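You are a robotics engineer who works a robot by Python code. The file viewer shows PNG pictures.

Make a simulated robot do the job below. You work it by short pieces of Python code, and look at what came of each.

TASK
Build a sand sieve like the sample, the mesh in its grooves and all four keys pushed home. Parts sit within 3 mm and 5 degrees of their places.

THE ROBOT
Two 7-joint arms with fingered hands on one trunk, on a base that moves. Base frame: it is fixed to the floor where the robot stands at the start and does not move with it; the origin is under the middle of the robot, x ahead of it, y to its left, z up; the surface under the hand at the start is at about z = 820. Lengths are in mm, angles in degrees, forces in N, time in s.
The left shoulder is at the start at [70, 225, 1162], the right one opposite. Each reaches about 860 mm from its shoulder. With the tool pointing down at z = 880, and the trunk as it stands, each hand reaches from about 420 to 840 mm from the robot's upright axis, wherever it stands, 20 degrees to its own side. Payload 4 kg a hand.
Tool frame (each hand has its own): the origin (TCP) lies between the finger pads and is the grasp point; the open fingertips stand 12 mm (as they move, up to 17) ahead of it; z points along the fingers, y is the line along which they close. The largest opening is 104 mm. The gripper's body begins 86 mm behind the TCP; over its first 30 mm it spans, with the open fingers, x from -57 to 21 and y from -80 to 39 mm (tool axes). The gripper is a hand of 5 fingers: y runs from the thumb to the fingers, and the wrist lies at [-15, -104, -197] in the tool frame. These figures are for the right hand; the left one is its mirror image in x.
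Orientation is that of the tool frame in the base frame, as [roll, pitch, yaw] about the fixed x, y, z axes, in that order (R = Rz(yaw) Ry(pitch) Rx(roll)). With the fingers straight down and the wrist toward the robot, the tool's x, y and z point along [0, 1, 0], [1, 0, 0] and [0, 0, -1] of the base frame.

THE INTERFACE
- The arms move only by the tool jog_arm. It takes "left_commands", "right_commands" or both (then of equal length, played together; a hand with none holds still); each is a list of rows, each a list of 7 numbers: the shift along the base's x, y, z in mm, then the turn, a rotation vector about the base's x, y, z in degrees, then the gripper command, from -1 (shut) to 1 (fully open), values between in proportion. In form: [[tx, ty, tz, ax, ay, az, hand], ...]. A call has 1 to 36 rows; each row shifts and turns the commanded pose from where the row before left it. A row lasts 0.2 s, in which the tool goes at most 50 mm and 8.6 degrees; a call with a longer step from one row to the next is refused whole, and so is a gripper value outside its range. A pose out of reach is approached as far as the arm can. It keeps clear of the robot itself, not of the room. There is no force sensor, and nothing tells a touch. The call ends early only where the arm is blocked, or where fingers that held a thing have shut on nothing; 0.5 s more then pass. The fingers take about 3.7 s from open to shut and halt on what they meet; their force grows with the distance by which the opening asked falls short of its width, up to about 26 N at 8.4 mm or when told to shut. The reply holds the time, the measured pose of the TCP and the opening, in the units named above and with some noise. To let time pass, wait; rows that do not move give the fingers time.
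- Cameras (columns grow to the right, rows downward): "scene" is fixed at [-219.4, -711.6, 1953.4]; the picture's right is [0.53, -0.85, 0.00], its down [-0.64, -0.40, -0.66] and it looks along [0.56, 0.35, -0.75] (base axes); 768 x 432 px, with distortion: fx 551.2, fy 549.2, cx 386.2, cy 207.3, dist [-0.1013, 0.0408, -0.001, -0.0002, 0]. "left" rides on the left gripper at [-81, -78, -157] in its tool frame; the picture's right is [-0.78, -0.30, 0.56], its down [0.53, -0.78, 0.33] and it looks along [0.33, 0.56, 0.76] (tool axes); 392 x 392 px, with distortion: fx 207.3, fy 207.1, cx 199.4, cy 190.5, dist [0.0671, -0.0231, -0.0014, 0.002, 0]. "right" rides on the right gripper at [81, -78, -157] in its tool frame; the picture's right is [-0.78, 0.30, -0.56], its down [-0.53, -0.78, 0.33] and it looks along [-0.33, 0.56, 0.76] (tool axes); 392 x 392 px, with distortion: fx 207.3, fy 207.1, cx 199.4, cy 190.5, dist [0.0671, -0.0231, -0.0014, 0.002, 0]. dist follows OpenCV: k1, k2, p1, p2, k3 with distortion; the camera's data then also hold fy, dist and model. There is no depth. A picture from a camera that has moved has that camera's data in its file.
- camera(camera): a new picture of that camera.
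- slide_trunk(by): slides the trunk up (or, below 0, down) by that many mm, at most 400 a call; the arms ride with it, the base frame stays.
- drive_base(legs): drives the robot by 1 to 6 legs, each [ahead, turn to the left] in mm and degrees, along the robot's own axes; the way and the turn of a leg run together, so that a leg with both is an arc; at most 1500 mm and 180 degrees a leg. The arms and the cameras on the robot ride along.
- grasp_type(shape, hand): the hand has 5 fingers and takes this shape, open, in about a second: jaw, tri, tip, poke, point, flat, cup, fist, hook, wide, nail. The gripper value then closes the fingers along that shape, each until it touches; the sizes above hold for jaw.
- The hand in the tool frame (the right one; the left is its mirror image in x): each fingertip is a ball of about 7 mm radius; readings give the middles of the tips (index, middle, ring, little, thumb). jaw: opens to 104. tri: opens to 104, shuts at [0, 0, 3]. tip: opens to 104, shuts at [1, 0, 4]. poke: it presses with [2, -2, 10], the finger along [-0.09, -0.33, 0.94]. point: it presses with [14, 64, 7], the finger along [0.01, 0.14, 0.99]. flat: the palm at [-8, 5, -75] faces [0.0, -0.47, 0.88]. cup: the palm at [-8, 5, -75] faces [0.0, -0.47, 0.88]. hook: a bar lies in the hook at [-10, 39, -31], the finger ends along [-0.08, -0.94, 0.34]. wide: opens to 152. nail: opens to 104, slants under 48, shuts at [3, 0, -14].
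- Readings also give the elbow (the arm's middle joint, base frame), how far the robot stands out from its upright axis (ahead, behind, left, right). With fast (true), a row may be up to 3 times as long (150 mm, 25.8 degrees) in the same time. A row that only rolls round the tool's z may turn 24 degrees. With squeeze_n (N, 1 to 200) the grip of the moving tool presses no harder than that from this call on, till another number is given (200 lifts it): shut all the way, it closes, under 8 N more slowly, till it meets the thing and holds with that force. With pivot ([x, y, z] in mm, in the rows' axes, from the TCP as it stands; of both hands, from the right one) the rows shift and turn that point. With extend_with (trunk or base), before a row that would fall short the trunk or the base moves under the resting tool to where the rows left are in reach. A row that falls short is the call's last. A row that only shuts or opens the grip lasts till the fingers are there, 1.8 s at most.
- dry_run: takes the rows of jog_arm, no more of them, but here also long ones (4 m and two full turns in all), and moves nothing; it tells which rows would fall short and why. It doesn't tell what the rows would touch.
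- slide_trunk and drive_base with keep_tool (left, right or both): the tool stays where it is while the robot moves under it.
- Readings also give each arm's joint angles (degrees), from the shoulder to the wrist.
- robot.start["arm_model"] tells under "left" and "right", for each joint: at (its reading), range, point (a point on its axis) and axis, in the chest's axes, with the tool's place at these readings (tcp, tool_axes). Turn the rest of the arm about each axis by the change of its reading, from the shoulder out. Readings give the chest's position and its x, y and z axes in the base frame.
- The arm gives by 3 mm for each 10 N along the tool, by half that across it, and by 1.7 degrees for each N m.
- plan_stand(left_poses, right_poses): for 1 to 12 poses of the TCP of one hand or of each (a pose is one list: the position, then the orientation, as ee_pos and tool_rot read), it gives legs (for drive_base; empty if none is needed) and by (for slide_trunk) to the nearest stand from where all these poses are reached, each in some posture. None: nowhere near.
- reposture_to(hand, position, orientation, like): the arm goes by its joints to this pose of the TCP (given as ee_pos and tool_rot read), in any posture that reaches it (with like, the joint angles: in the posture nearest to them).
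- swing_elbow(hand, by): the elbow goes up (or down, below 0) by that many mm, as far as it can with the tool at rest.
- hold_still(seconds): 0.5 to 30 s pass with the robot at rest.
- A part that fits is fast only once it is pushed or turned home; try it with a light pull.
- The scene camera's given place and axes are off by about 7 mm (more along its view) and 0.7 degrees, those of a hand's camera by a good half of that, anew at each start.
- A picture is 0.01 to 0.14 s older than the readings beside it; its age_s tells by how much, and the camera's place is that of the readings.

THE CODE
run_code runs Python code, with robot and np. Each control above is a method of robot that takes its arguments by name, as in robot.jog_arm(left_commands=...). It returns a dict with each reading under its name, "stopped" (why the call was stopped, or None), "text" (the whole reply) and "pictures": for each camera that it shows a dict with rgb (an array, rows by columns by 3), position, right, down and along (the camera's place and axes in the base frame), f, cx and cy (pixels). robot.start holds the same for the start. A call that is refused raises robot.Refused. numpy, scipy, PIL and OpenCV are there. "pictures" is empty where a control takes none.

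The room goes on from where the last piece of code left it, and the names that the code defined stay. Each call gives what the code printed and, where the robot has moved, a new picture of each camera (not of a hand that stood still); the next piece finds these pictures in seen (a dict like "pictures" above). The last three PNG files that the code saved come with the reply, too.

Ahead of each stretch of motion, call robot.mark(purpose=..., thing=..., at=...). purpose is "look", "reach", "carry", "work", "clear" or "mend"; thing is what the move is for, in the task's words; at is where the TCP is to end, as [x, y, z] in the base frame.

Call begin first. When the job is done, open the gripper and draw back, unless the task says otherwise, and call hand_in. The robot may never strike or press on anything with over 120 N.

Request:
begin()

```text
The code runs in /workdir/runs/start0.
time_s: 0.0
left_ee_pos: [554.6, -44.6, 1149.2]
left_tool_rot: [180.0, 0.0, 90.0]
left_width: 104.0
left_shape: jaw
left_fingertips: [[-5.8, 58.1, 3.5], [11.3, 59.0, 3.9], [27.7, 59.8, -0.5], [43.3, 56.4, -19.9], [0.4, -59.0, 2.6]]
left_joint angles: [108.3, 10.2, -80.2, 86.8, -108.8, 95.0, -105.8]
left_elbow: [379.8, 263.0, 1269.4]
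right_ee_pos: [421.7, -443.5, 1087.3]
right_tool_rot: [180.0, 0.0, 90.0]
right_width: 103.5
right_shape: jaw
right_fingertips: [[5.7, 57.8, 2.7], [-10.9, 58.4, 3.7], [-27.7, 58.4, 0.7], [-42.4, 56.8, -19.1], [0.5, -59.5, 1.7]]
right_joint angles: [9.7, 72.6, 29.1, 118.8, 76.8, -97.9, 19.6]
right_elbow: [101.3, -541.1, 1075.9]
trunk travel left (down, up): [-657.0, 283.0]
robot x, y, heading: [-1.7, -1.5, -0.1]
stands out: [631.0, 270.0, 328.0, 614.0]
chest position: [0.5, -0.4, 1162.8]
chest axes: [[1.0, 0.0, -0.0002], [0.0, 1.0, 0.0002], [0.0002, -0.0002, 1.0]]
at 0 s; pictures: scene, right, left
```

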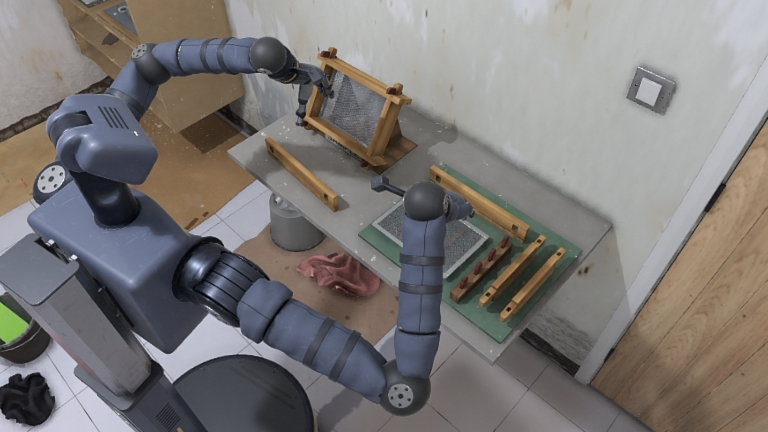

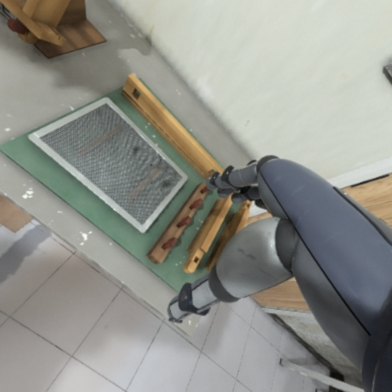

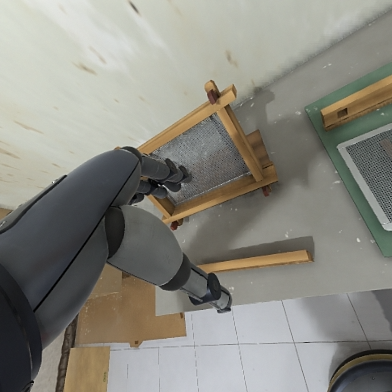

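```python
import numpy as np, cv2
from PIL import Image
print(robot.start.keys())
P=robot.start['pictures']
for k,v in P.items():
    print(k,{a:(b if a!='rgb' else b.shape) for a,b in v.items()})
print(robot.start['arm_model'])
def save(img,name,crop=None,s=3):
    if crop is not None:
        x0,y0,x1,y1=crop; img=img[y0:y1,x0:x1]
    img=cv2.resize(img,None,fx=s,fy=s,interpolation=cv2.INTER_CUBIC)
    Image.fromarray(img).save(name)
save(P['scene']['rgb'],'a.png',(220,30,440,230),5)
save(P['scene']['rgb'],'b.png',(350,150,620,370),5)
save(P['left']['rgb'],'c.png',(120,60,392,320),4)
```

```text
dict_keys(['stopped', 'text', 'time_s', 'left_ee_pos', 'left_tool_rot', 'left_width', 'left_shape', 'left_fingertips', 'left_joint angles', 'left_elbow', 'right_ee_pos', 'right_tool_rot', 'right_width', 'right_shape', 'right_fingertips', 'right_joint angles', 'right_elbow', 'trunk travel left (down, up)', 'robot x, y, heading', 'stands out', 'chest position', 'chest axes', 'pictures', 'arm_model'])
scene {'position': array([-219.4, -711.6, 1953.4]), 'right': array([ 0.5324, -0.8465,  0.    ]), 'down': array([-0.6357, -0.3998, -0.6603]), 'along': array([ 0.559 ,  0.3516, -0.751 ]), 'f': 551.2, 'cx': 386.2, 'cy': 207.3, 'fy': 549.2, 'dist': array([-0.1013,  0.0408, -0.001 , -0.0002,  0.    ]), 'model': 'radial', 'age_s': 0.095, 'rgb': (432, 768, 3)}
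right {'position': array([ 342.4, -361.5, 1246.7]), 'right': array([ 0.2943, -0.7765,  0.5571]), 'down': array([-0.7774, -0.5337, -0.3331]), 'along': array([ 0.5559, -0.3351, -0.7607]), 'f': 207.3, 'cx': 199.4, 'cy': 190.5, 'fy': 207.1, 'dist': array([ 0.0671, -0.0231, -0.0014,  0.002 ,  0.    ]), 'model': 'radial', 'age_s': 0.085, 'rgb': (392, 392, 3)}
left {'position': array([ 476.7, -125.7, 1306.2]), 'right': array([-0.2956, -0.7759, -0.5573]), 'down': array([-0.7768,  0.5347, -0.3325]), 'along': array([ 0.5561,  0.3346, -0.7607]), 'f': 207.3, 'cx': 199.4, 'cy': 190.5, 'fy': 207.1, 'dist': array([ 0.0671, -0.0231, -0.0014,  0.002 ,  0.    ]), 'model': 'radial', 'age_s': 0.099, 'rgb': (392, 392, 3)}
{'left': {'at': [108.31, 10.17, -80.22, 86.81, -108.79, 95.03, -105.76], 'range': [[-66.0, 170.0], [-23.0, 147.0], [-147.0, 147.0], [2.0, 144.0], [-164.0, 164.0], [-115.0, 115.0], [-172.0, 172.0]], 'point': [[69.8, 155.2, 0.0], [69.8, 225.2, 0.0], [162.3, 242.7, 30.7], [380.4, 264.1, 106.4], [415.2, 173.6, 135.5], [449.7, -28.5, 184.6], [482.8, -28.5, 140.7]], 'axis': [[0.0, -1.0, 0.0002], [-0.3143, 0.0002, 0.9493], [-0.9344, -0.1766, -0.3093], [0.3382, -0.1673, -0.9261], [-0.1636, 0.9586, -0.233], [0.7684, 0.2719, 0.5793], [-0.602, -0.0001, 0.7985]], 'slides': [False, False, False, False, False, False, False], 'tcp': [554.1, -43.5, -12.6], 'tool_axes': [[-0.0003, 1.0, -0.0002], [1.0, 0.0003, 0.0002], [0.0002, -0.0002, -1.0]]}, 'right': {'at': [9.67, 72.65, 29.09, 118.81, 76.77, -97.89, 19.64], 'range': [[-66.0, 170.0], [-23.0, 147.0], [-147.0, 147.0], [2.0, 144.0], [-164.0, 164.0], [-115.0, 115.0], [-172.0, 172.0]], 'point': [[69.8, -154.8, 0.1], [69.8, -224.8, 0.1], [74.8, -319.3, -29.0], [102.0, -542.7, -84.7], [176.2, -527.8, -17.5], [315.8, -457.5, 124.0], [348.9, -457.5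, 80.1]], 'axis': [[0.0, -1.0, 0.0002], [-0.9858, 0.0, -0.1682], [0.0501, -0.9546, -0.2938], [-0.6195, -0.2605, 0.7406], [0.6623, 0.3331, 0.6711], [0.2685, -0.9418, 0.2025], [0.6019, -0.0001, -0.7986]], 'slides': [False, False, False, False, False, False, False], 'tcp': [420.2, -442.6, -73.2], 'tool_axes': [[-0.0001, 1.0, -0.0001], [1.0, 0.0001, 0.0001], [0.0001, -0.0001, -1.0]]}}
at 0 s; pictures: a.png, b.png, c.png
```

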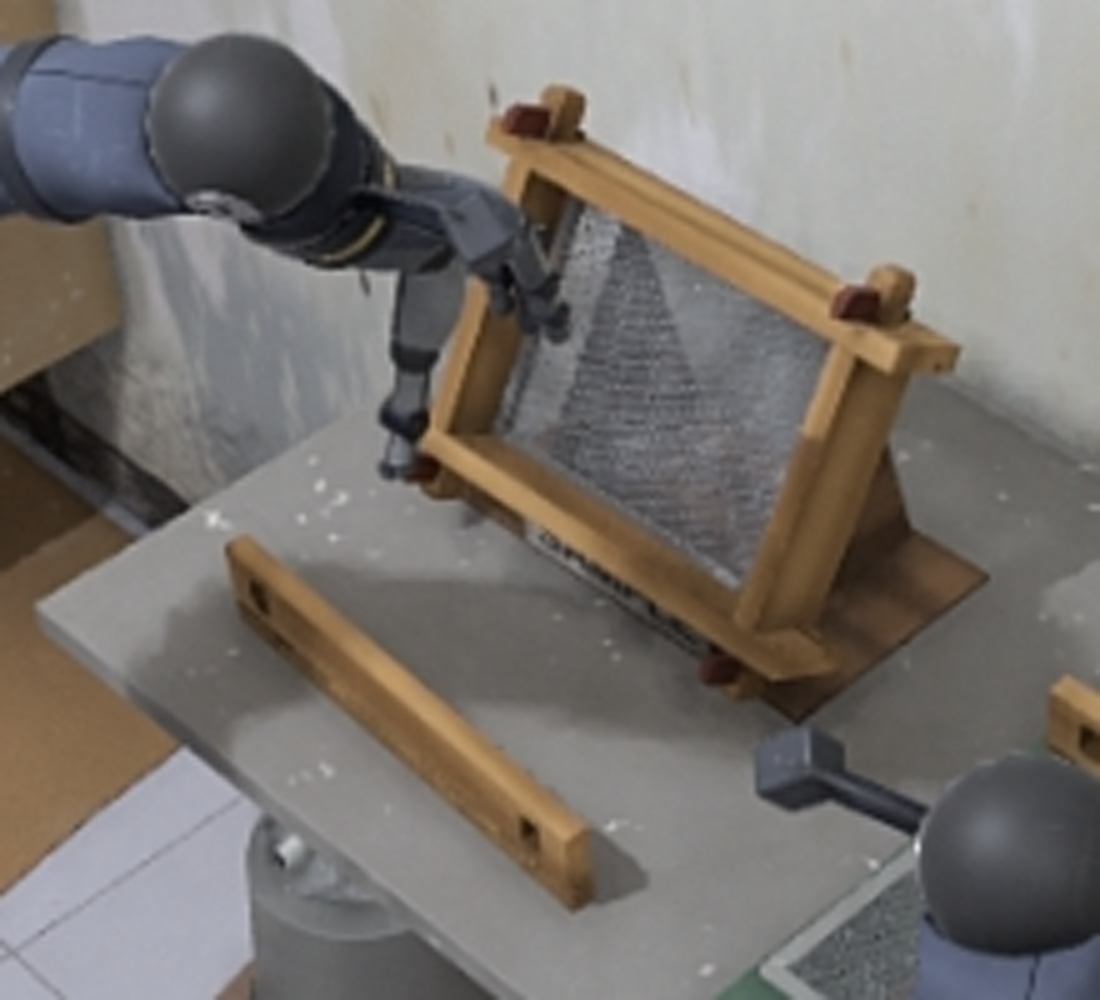

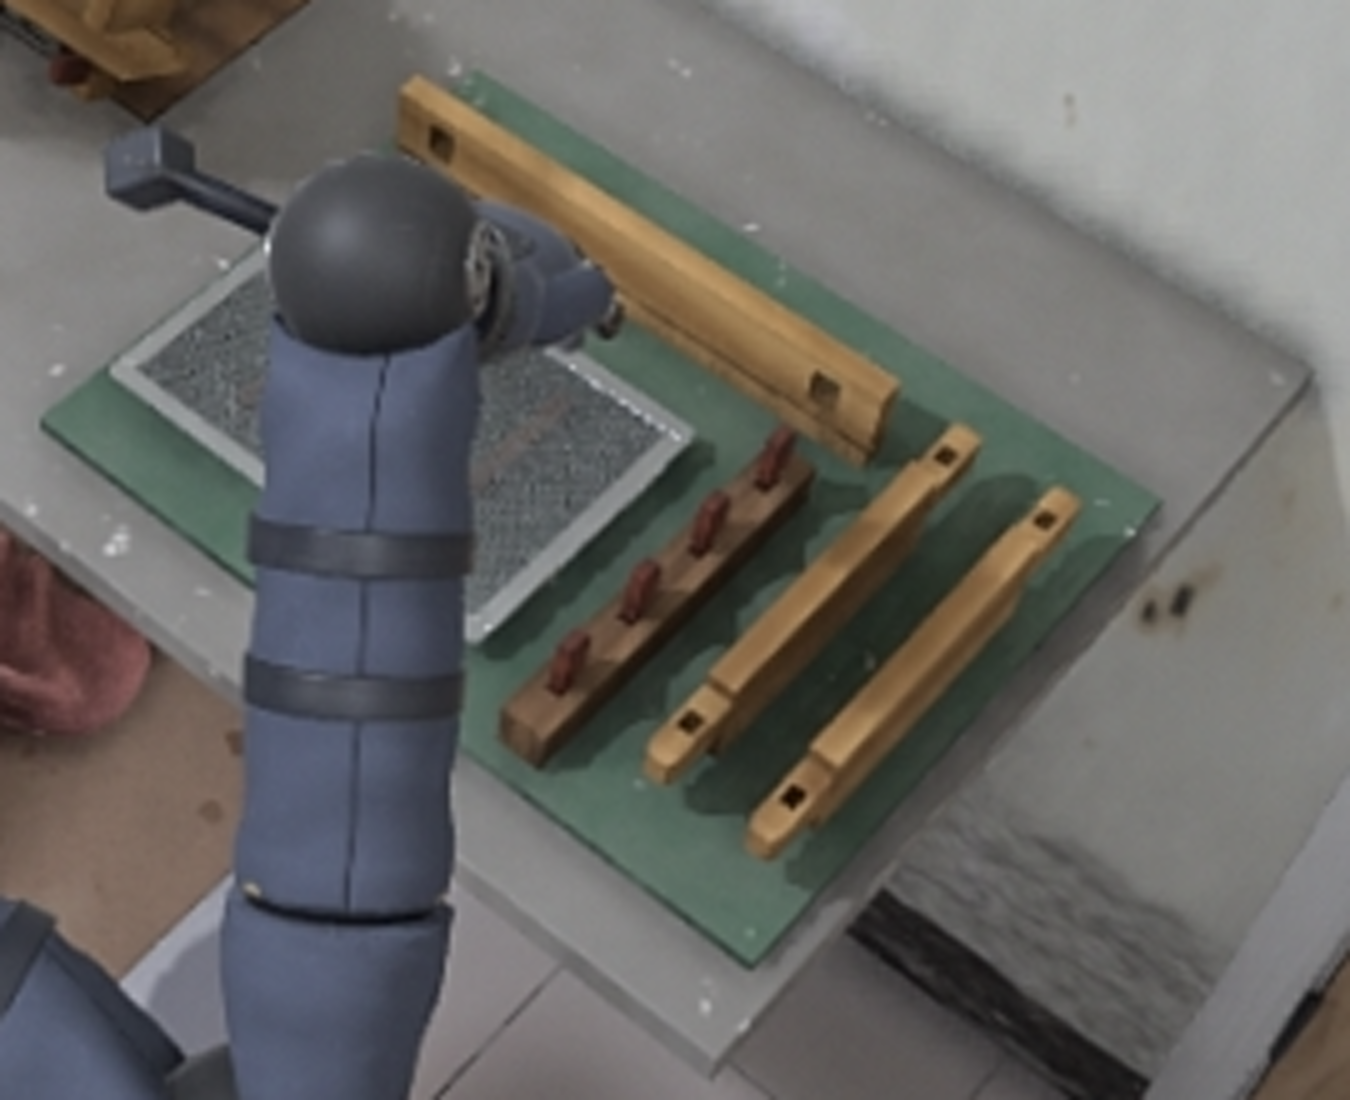

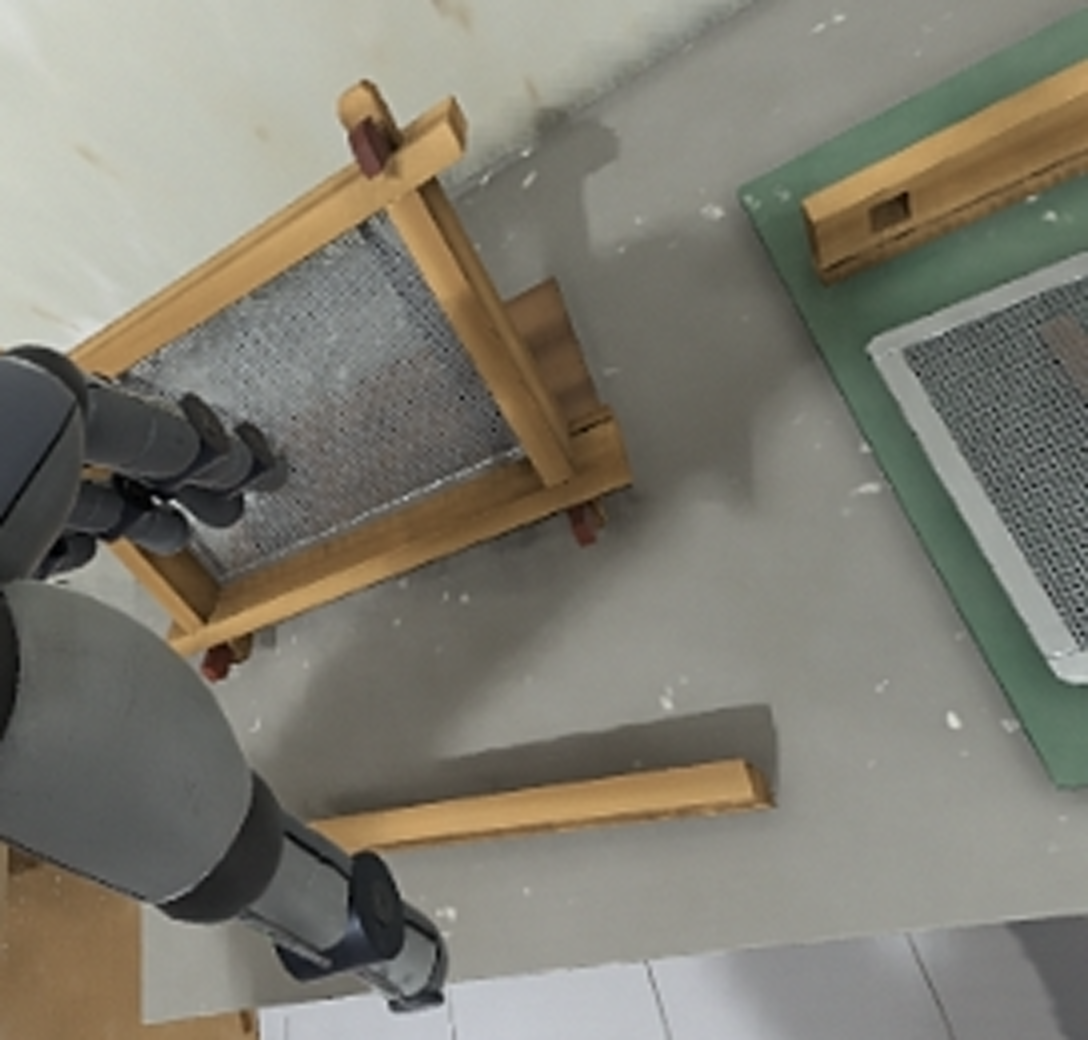

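```python
save(P['right']['rgb'],'a.png',(10,50,270,300),5)
def ray(c,uv):
    K=np.array([[c['f'],0,c['cx']],[0,c['fy'],c['cy']],[0,0,1]])
    n=cv2.undistortPoints(np.array(uv,float).reshape(1,1,2),K,np.array(c['dist'])).ravel()
    d=n[0]*np.array(c['right'])+n[1]*np.array(c['down'])+np.array(c['along'])
    return np.array(c['position'],float),d/np.linalg.norm(d)
def onz(c,uv,z):
    o,d=ray(c,uv); return o+d*(z-o[2])/d[2]
def proj(c,p):
    p=np.array(p,float).reshape(-1,3)
    R=np.array([c['right'],c['down'],c['along']])
    q=(p-np.array(c['position']))@R.T
    K=np.array([[c['f'],0,c['cx']],[0,c['fy'],c['cy']],[0,0,1]])
    uv,_=cv2.projectPoints(q,np.zeros(3),np.zeros(3),K,np.array(c['dist']))
    return uv.reshape(-1,2)
def tri(obs):
    A=np.zeros((3,3));b=np.zeros(3);rs=[]
    for c,uv in obs:
        o,d=ray(c,uv);M=np.eye(3)-np.outer(d,d);A+=M;b+=M@o;rs.append((o,M))
    p=np.linalg.solve(A,b)
    return p,[round(float(np.linalg.norm(M@(p-o))),1) for o,M in rs]
def un(uv,crop,s): return ((uv[0]+.5)/s-.5+crop[0],(uv[1]+.5)/s-.5+crop[1])
np.set_printoptions(precision=1,suppress=True)
S,L,Rr=P['scene'],P['left'],P['right']
sa=lambda *uv:un(uv,(220,30),5); sb=lambda *uv:un(uv,(350,150),5); lc=lambda *uv:un(uv,(120,60),4)
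for n,uv in dict(tabNL=sa(37,605),tabNR=sb(712,1060),tabFR=sb(1310,370),matNL=sb(42,425),matNR=sb(752,965),matFR=sb(1160,503),matFL=sb(474,70),barA_r=sa(575,908),barB_r=sb(866,465),barB_l=sb(400,150)).items():
    print(n,onz(S,uv,820))
for n,uv in dict(matFL=lc(738,190),matNL=lc(1060,788),barA_r=lc(775,805),barB_l=lc(825,283),tabNL=lc(143,1023)).items():
    print(n,onz(L,uv,820))
print(tri([(S,sb(474,70)),(L,lc(738,190))]))
print(tri([(S,sb(42,425)),(L,lc(1060,788))]))
print(tri([(S,sb(400,95)),(L,lc(812,222))]))
print(tri([(S,sb(441,143)),(L,lc(890,211))]))
print(tri([(S,sb(108,371)),(L,lc(868,347))]))
```

```text
tabNL [561.4 351.4 820. ]
tabNR [ 362. -623.  820.]
tabFR [ 899.4 -730.1  820. ]
matNL [ 503.8 -169.3  820. ]
matNR [ 414.1 -618.4  820. ]
matFR [ 768.  -689.4  820. ]
matFL [ 861.4 -234.6  820. ]
barA_r [537.4 -69.6 820. ]
barB_r [ 709.7 -548.1  820. ]
barB_l [ 780.3 -229.8  820. ]
matFL [ 861.2 -263.5  820. ]
matNL [ 500.  -185.6  820. ]
barA_r [534.7 -85.6 820. ]
barB_l [ 769.1 -260.3  820. ]
tabNL [568.3 344.3 820. ]
(array([ 826.3, -251.3,  860.2]), [2.4, 2.4])
(array([ 496.1, -180.3,  837.3]), [4.3, 4.3])
(array([ 742.7, -247.8,  910.1]), [4.2, 4.2])
(array([ 735.3, -277.5,  894.1]), [3.1, 3.1])
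(array([ 600.5, -208.7,  887.1]), [79.0, 79.0])
at 0 s; pictures: a.png
```

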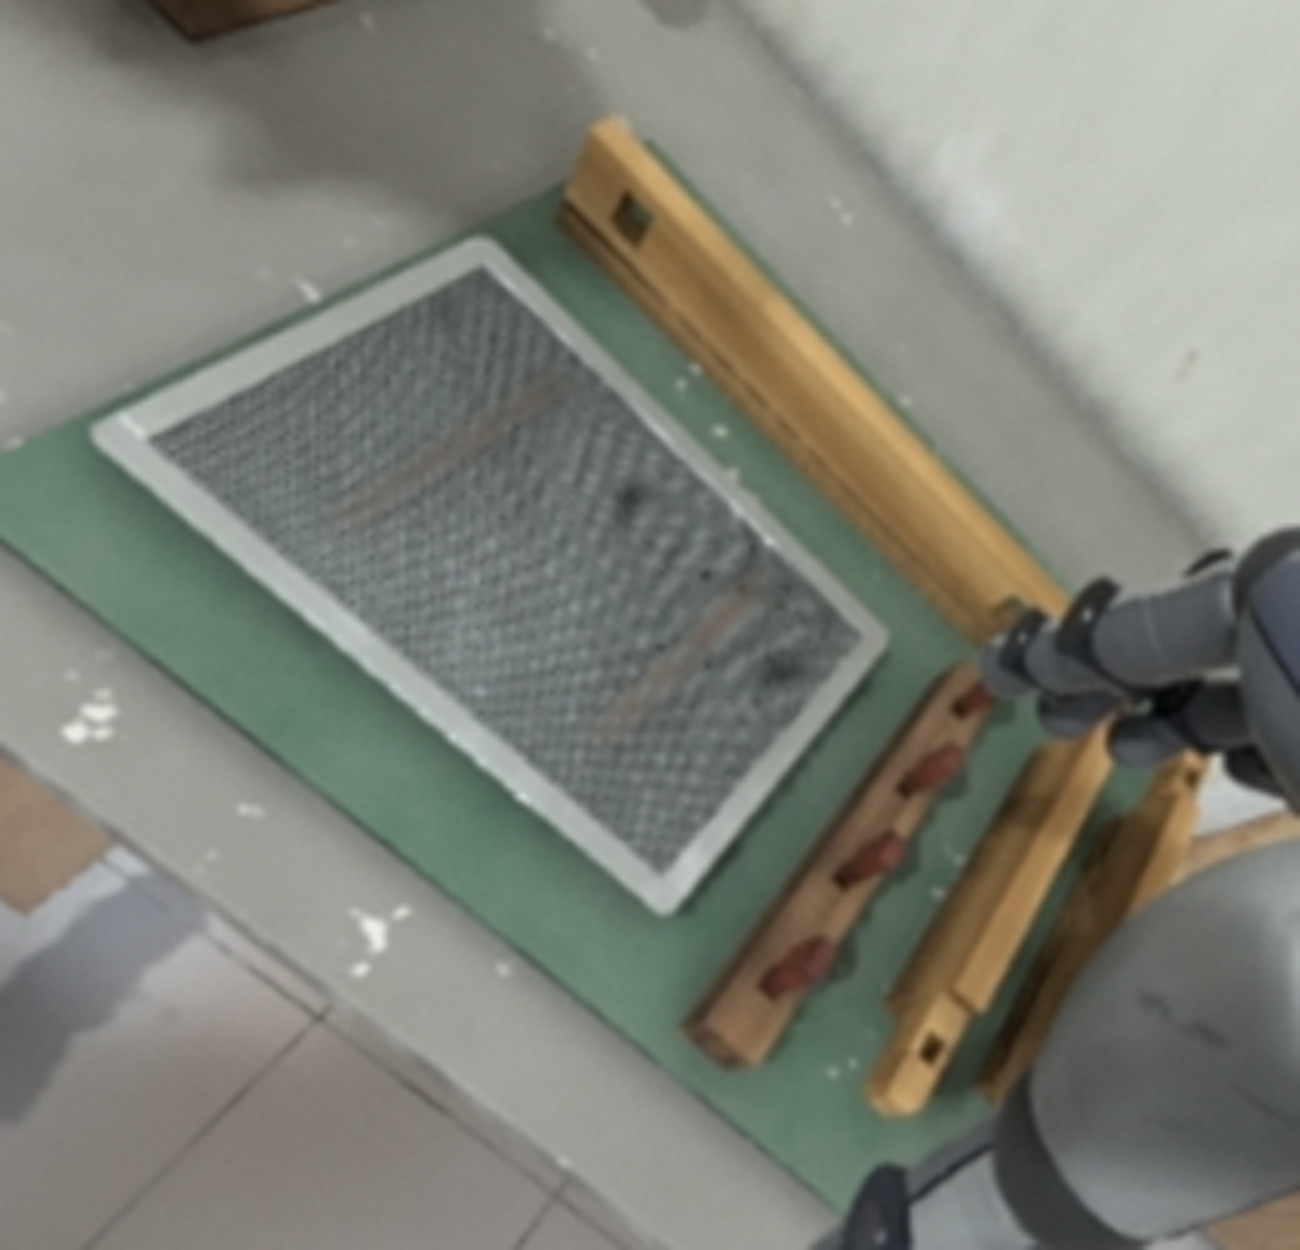

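```python
rc=lambda *uv:un(uv,(10,50),5)
pts={'mortBl':[(S,sb(441,143)),(L,lc(890,211)),(Rr,rc(631,220))],
'meshFL':[(L,lc(868,347)),(Rr,rc(480,238))],
'meshNL':[(S,sb(108,371)),(L,lc(1068,682)),(Rr,rc(93,432))],
'meshFR':[(S,sb(695,433)),(Rr,rc(889,635))],
'meshNR':[(S,sb(478,641)),(Rr,rc(665,913))],
'standNR':[(S,sa(799,720)),(Rr,rc(192,40))],
'spot1':[(S,sb(117,545)),(Rr,rc(88,720))],
'hole1':[(S,sb(691,722)),(Rr,rc(930,1048))],
'hole2f':[(S,sb(1044,520)),(Rr,rc(1190,776))],
}
for n,o in pts.items():
    print(n,tri(o), tri(o[1:]) if len(o)>2 else '')
import time
t=time.time()
r=robot.camera(camera='scene'); print(r.keys(), r['text'], time.time()-t)
```

```text
mortBl (array([ 740.3, -282.9,  881.7]), [9.8, 5.4, 12.0]) (array([ 758.9, -290.3,  858. ]), [2.9, 2.9])
meshFL (array([ 709.2, -246.5,  838.2]), [2.3, 2.3]) 
meshNL (array([ 526.6, -206.2,  857.3]), [9.4, 4.2, 8.8]) (array([ 531.1, -209.7,  841.1]), [1.7, 1.7])
meshFR (array([ 618.4, -479.1,  893.1]), [3.9, 3.9]) 
meshNR (array([ 459.1, -445.5,  890.8]), [0.5, 0.5]) 
standNR (array([1074.7,  125.4,  403.6]), [7.4, 7.4]) 
spot1 (array([ 437.5, -266.5,  860.1]), [5.3, 5.3]) 
hole1 (array([ 456. , -551.6,  911.7]), [1.9, 1.9]) 
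hole2f (array([ 642.4, -647.2,  910.8]), [5.5, 5.5]) 
dict_keys(['stopped', 'text', 'taken', 'pictures']) taken 0.657322883605957
at 0 s; pictures: none, as the robot has not moved
```

```python
def snap(cam,n=6):
    cs=[robot.camera(camera=cam)['pictures'][cam] for i in range(n)]
    c=dict(cs[0]); c['rgbf']=np.mean([x['rgb'].astype(np.float32) for x in cs],0); c['rgb']=np.clip(c['rgbf']+.5,0,255).astype(np.uint8)
    c['position']=np.mean([x['position'] for x in cs],0)
    R=np.mean([[x['right'],x['down'],x['along']] for x in cs],0); U,_,V=np.linalg.svd(R); R=U@V
    c['right'],c['down'],c['along']=R
    c['sd']=np.std([x['position'] for x in cs],0); c['isd']=np.std([x['rgb'].astype(np.float32) for x in cs],0).mean()
    return c
S0,L0,R0=snap('scene',8),snap('left',8),snap('right',8)
for c in (S0,L0,R0): print(c['position'],c['sd'].round(2).tolist(),c['isd'])
def ortho(c,z,x0,x1,y0,y1,s=1):
    xs=np.arange(x1,x0,-1/s); ys=np.arange(y1,y0,-1/s)
    X,Y=np.meshgrid(xs,ys,indexing='ij')
    p=np.stack([X,Y,np.full_like(X,z)],-1).reshape(-1,3)
    uv=fproj(c,p).reshape(len(xs),len(ys),2).astype(np.float32)
    return cv2.remap(c['rgb'],uv[...,0],uv[...,1],cv2.INTER_CUBIC)
def fproj(c,p):
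    p=np.array(p,float).reshape(-1,3)
    R=np.array([c['right'],c['down'],c['along']])
    q=(p-np.array(c['position']))@R.T
    zz=np.maximum(q[:,2],1e-3)
    x=q[:,0]/zz;y=q[:,1]/zz;k1,k2,p1,p2,k3=c['dist'];r2=x*x+y*y
    r2c=np.minimum(r2,2.5)
    g=1+k1*r2c+k2*r2c*r2c
    xd=x*g+2*p1*x*y+p2*(r2+2*x*x); yd=y*g+p1*(r2+2*y*y)+2*p2*x*y
    return np.stack([c['f']*xd+c['cx'],c['fy']*yd+c['cy']],-1)
for n,c in zip('abc',(S0,L0,R0)):
    Image.fromarray(ortho(c,820,300,1100,-780,400,1)).save(n+'.png')
```

```text
[-219.4 -711.6 1953.4] [0.0, 0.0, 0.0] 0.6907562
[ 476.7 -125.7 1306.2] [0.0, 0.0, 0.0] 4.757346
[ 342.4 -361.5 1246.7] [0.0, 0.0, 0.0] 6.7810597
at 0 s; pictures: a.png, b.png, c.png
```

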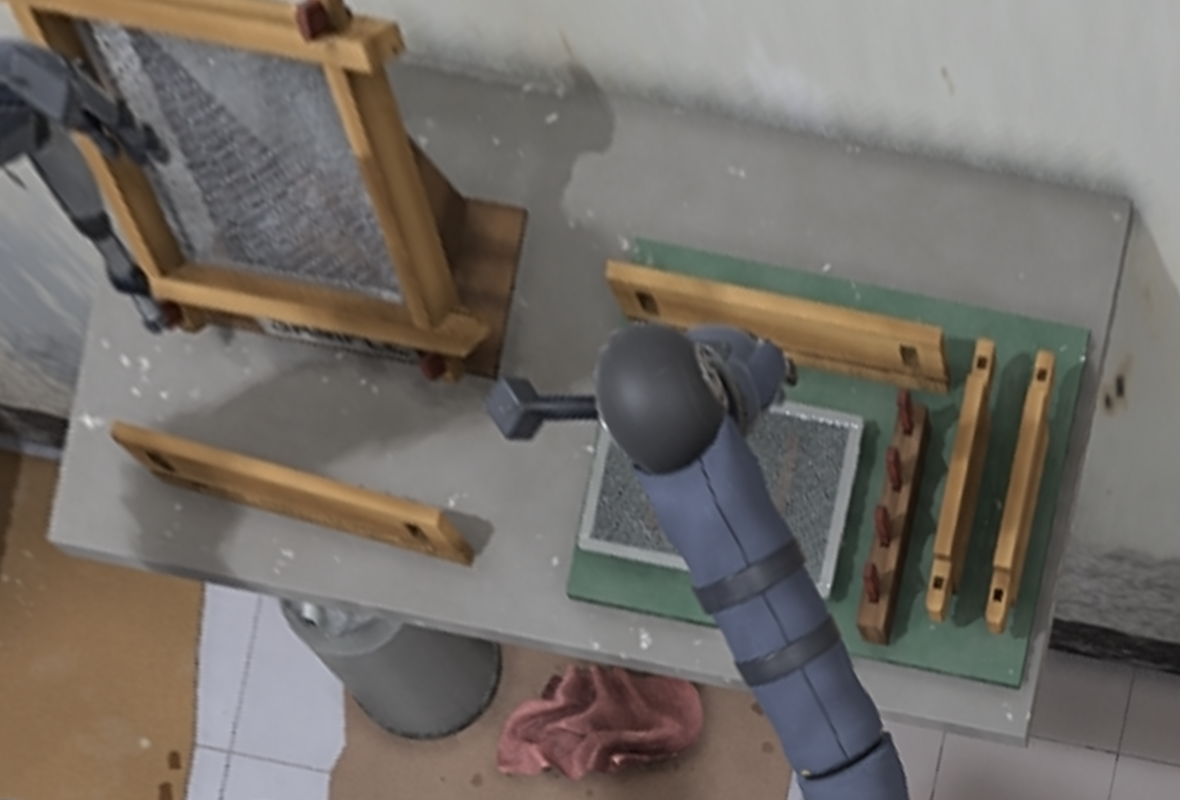

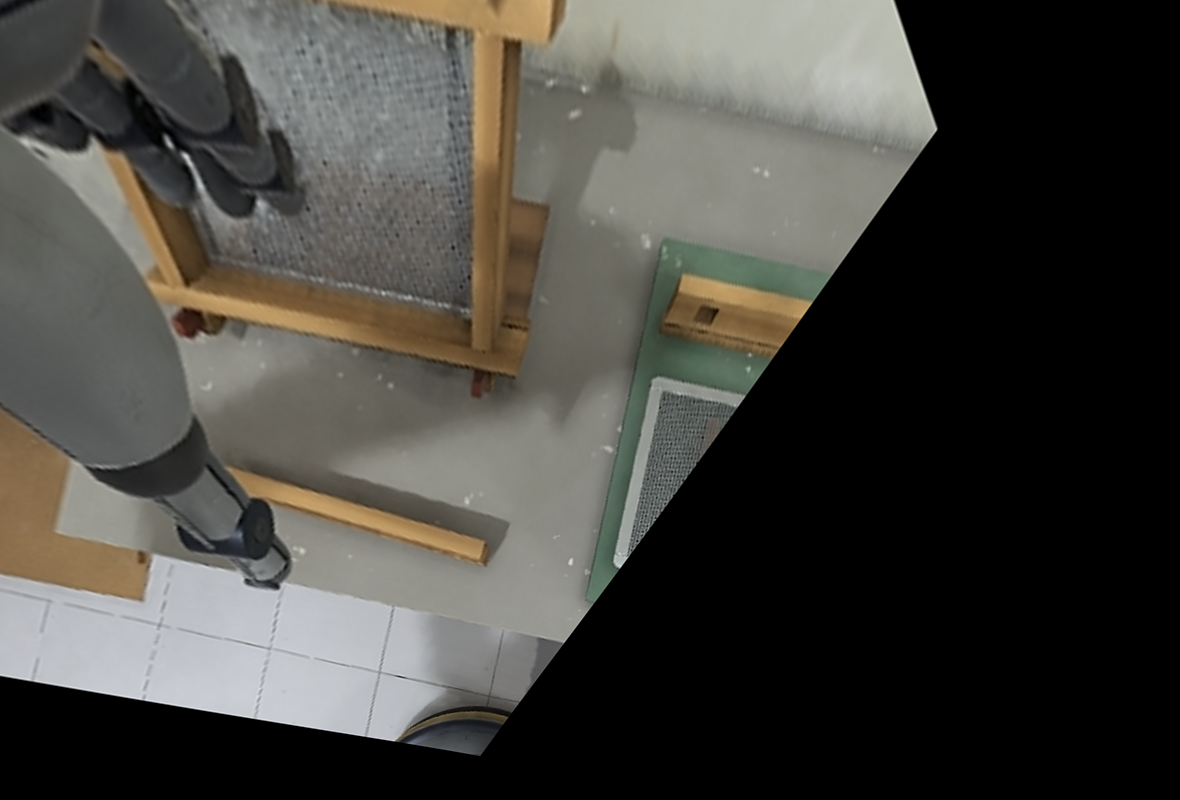

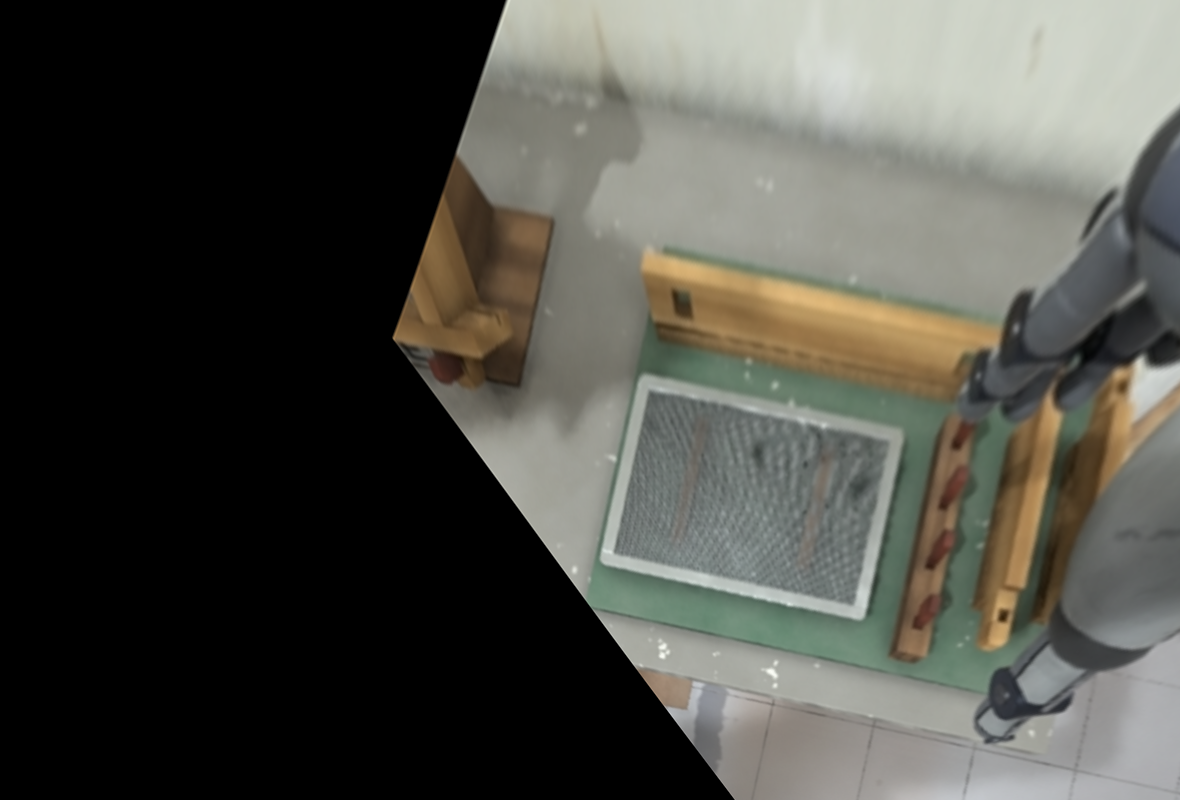

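```python
from scipy.spatial.transform import Rotation as Rot
from scipy.optimize import least_squares
def camR(c): return np.array([c['right'],c['down'],c['along']],float)
def corr(c,p):
    # p: rotvec(deg) and shift(mm) in camera axes
    R=camR(c); d=dict(c)
    d['position']=np.array(c['position'])+R.T@p[3:6]
    R2=Rot.from_rotvec(np.radians(p[:3])).as_matrix().T@R
    d['right'],d['down'],d['along']=R2
    return d
def blob(c,uv,r=3):
    g=c['rgbf'].mean(2) if 'rgbf' in c else c['rgb'].mean(2)
    uv=np.array(uv,float)
    for it in range(4):
        x,y=int(round(uv[0])),int(round(uv[1])); R=r+2
        if x<R or y<R or x>=g.shape[1]-R or y>=g.shape[0]-R: return uv
        w=g[y-R:y+R+1,x-R:x+R+1]; bg=np.median(w)
        Y,X=np.mgrid[y-R:y+R+1,x-R:x+R+1]
        m=np.clip(w-bg-4,0,None)*(np.hypot(X-uv[0],Y-uv[1])<=r)
        if m.sum()<=0: return uv
        uv=np.array([(m*X).sum(),(m*Y).sum()])/m.sum()
    return uv
views={'S0':('scene',S0),'L0':('left',L0),'R0':('right',R0)}
raw={'s1':dict(S0=(552,118),L0=(574,114),R0=(580,129)),
's2':dict(S0=(737,172),L0=(761,171),R0=(765,184)),
's3':dict(S0=(624,243),L0=(646,241)),
's4':dict(S0=(826,268),R0=(852,279)),
's5':dict(S0=(551,561),L0=(570,562),R0=(574,569)),
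's6':dict(L0=(607,449),R0=(611,458)),
's7':dict(S0=(644,638),R0=(663,649)),
's8':dict(S0=(453,502),L0=(469,499)),
's9':dict(S0=(286,554),L0=(298,552)),
's10':dict(S0=(1009,716),R0=(1033,733)),
's11':dict(S0=(524,304),L0=(544,299),R0=(548,312)),
's12':dict(S0=(375,390),L0=(390,385)),
}
obs=[]
for n,d in raw.items():
    for v,(cc,rr) in d.items():
        c=views[v][1]; uv=fproj(c,[1100-rr,400-cc,820])[0]
        obs.append((n,v,blob(c,uv,6 if n in('s7','s9') else 4 if n in('s2','s8') else 3),0.4))
ontable=set(raw)
for n,o in pts.items():
    if n in('mortBl','hole1','hole2f'):
        for c,uv in o:
            obs.append((n,'S0' if c is S else 'L0' if c is L else 'R0',np.array(uv),0.5))
CAL={'scene':np.zeros(6),'left':np.zeros(6),'right':np.zeros(6)}; ZT=820.
def ba(obs,verbose=True,zs=3):
    global ZT,MAP
    names=sorted({o[0] for o in obs}); p0=[]
    for n in names:
        oo=[(corr(views[v][1],CAL[views[v][0]]),uv) for m,v,uv,s in obs if m==n]
        p0.append(onz(oo[0][0],oo[0][1],ZT) if n in ontable else tri(oo)[0])
    x0=np.r_[CAL['scene'],CAL['left'],CAL['right'],ZT,np.ravel(p0)]
    ix={n:i for i,n in enumerate(names)}
    def f(x):
        cal={'scene':x[:6],'left':x[6:12],'right':x[12:18]}; Pn=x[19:].reshape(-1,3)
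        cs={v:corr(c,cal[k]) for v,(k,c) in views.items()}
        r=[(fproj(cs[v],Pn[ix[n]])[0]-uv)/s for n,v,uv,s in obs]
        r.append(x[:6]/np.r_[[.5]*3,5,5,8]); r.append(x[6:12]/np.r_[[.3]*3,2.5,2.5,4]); r.append(x[12:18]/np.r_[[.3]*3,2.5,2.5,4])
        r.append([(x[18]-820)/zs]); r.append([(Pn[ix[n],2]-x[18])/.2 for n in names if n in ontable])
        return np.concatenate(r)
    s=least_squares(f,x0,loss='soft_l1',f_scale=2); x=s.x
    CAL.update(scene=x[:6],left=x[6:12],right=x[12:18]); ZT=x[18]; MAP=dict(zip(names,x[19:].reshape(-1,3)))
    if verbose:
        for k in CAL: print(k,CAL[k].round(2).tolist())
        print('ZT',ZT); print([(o[0],o[1],round(float(np.linalg.norm(r)*o[3]),1)) for o,r in zip(obs,s.fun[:2*len(obs)].reshape(-1,2))])
ba(obs); print(MAP)
```

```text
scene [-0.25, 0.41, 0.71, 1.22, 2.49, -14.26]
left [-0.2, 0.15, 0.05, 2.02, 1.52, 0.95]
right [0.33, -0.19, 0.16, -0.45, -2.92, 2.16]
ZT 822.2409169144972
[('s1', 'S0', 0.1), ('s1', 'L0', 0.2), ('s1', 'R0', 0.1), ('s2', 'S0', 0.3), ('s2', 'L0', 0.3), ('s2', 'R0', 0.2), ('s3', 'S0', 0.1), ('s3', 'L0', 0.1), ('s4', 'S0', 0.0), ('s4', 'R0', 0.0), ('s5', 'S0', 0.1), ('s5', 'L0', 0.1), ('s5', 'R0', 0.0), ('s6', 'L0', 0.1), ('s6', 'R0', 0.1), ('s7', 'S0', 0.1), ('s7', 'R0', 0.0), ('s8', 'S0', 0.1), ('s8', 'L0', 0.0), ('s9', 'S0', 0.0), ('s9', 'L0', 0.0), ('s10', 'S0', 0.1), ('s10', 'R0', 0.1), ('s11', 'S0', 0.0), ('s11', 'L0', 0.1), ('s11', 'R0', 0.1), ('s12', 'S0', 0.2), ('s12', 'L0', 0.1), ('mortBl', 'S0', 0.1), ('mortBl', 'L0', 0.2), ('mortBl', 'R0', 0.1), ('hole1', 'S0', 0.1), ('hole1', 'R0', 0.1), ('hole2f', 'S0', 0.1), ('hole2f', 'R0', 0.1)]
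{'hole1': array([ 469.2, -563.4,  881. ]), 'hole2f': array([ 665. , -664.3,  880.8]), 'mortBl': array([ 748.4, -286.9,  870.1]), 's1': array([ 976.2, -174.6,  822.2]), 's10': array([ 372.6, -624.3,  822.2]), 's11': array([ 792.9, -143.8,  822.2]), 's12': array([708.4,   7.4, 822.2]), 's2': array([ 918.9, -361.1,  822.3]), 's3': array([ 851. , -245.1,  822.2]), 's4': array([ 824.8, -447.7,  822.2]), 's5': array([ 534.5, -170.6,  822.2]), 's6': array([ 646.5, -207.6,  822.2]), 's7': array([ 453.7, -259.4,  822.2]), 's8': array([595.6, -68.7, 822.2]), 's9': array([544.2,  98.2, 822.2])}
at 0 s; pictures: none, as the robot has not moved
```

```python
def C(v): return corr(views[v][1],CAL[views[v][0]])
def zoom(c,name,crop,s,gamma=1,lines=None,grid=True):
    x0,y0,x1,y1=crop; img=c['rgbf'][y0:y1,x0:x1] if 'rgbf' in c else c['rgb'][y0:y1,x0:x1].astype(np.float32)
    img=cv2.resize(img,None,fx=s,fy=s,interpolation=cv2.INTER_LANCZOS4)
    img=(np.clip(img/255,0,1)**gamma*255).astype(np.uint8).copy()
    if grid:
        st=10 if s>=5 else 20
        for x in range(-(-x0//st)*st,x1,st):
            X=int((x-x0+.5)*s); cv2.line(img,(X,0),(X,8),(255,255,0),1); cv2.putText(img,str(x),(X-12,20),0,.4,(255,255,0),1)
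        for y in range(-(-y0//st)*st,y1,st):
            Y=int((y-y0+.5)*s); cv2.line(img,(0,Y),(8,Y),(255,255,0),1); cv2.putText(img,str(y),(10,Y+4),0,.4,(255,255,0),1)
    if lines is not None:
        for a,b,*col in lines:
            t=np.linspace(0,1,12)[:,None]; uv=fproj(c,np.array(a)*(1-t)+np.array(b)*t)
            q=np.clip((uv-[x0,y0]+.5)*s-.5,-1e4,1e4)
            cv2.polylines(img,[(q*16).astype(np.int32)],False,col[0] if col else (0,255,255),1,cv2.LINE_AA,4)
    Image.fromarray(img).save(name)
zoom(C('S0'),'a.png',(440,215,580,330),10,.8)
zoom(C('S0'),'b.png',(255,125,365,220),11,.8)
zoom(C('R0'),'c.png',(135,170,265,290),10,.7)
```

```text
at 0 s; pictures: a.png, b.png, c.png
```

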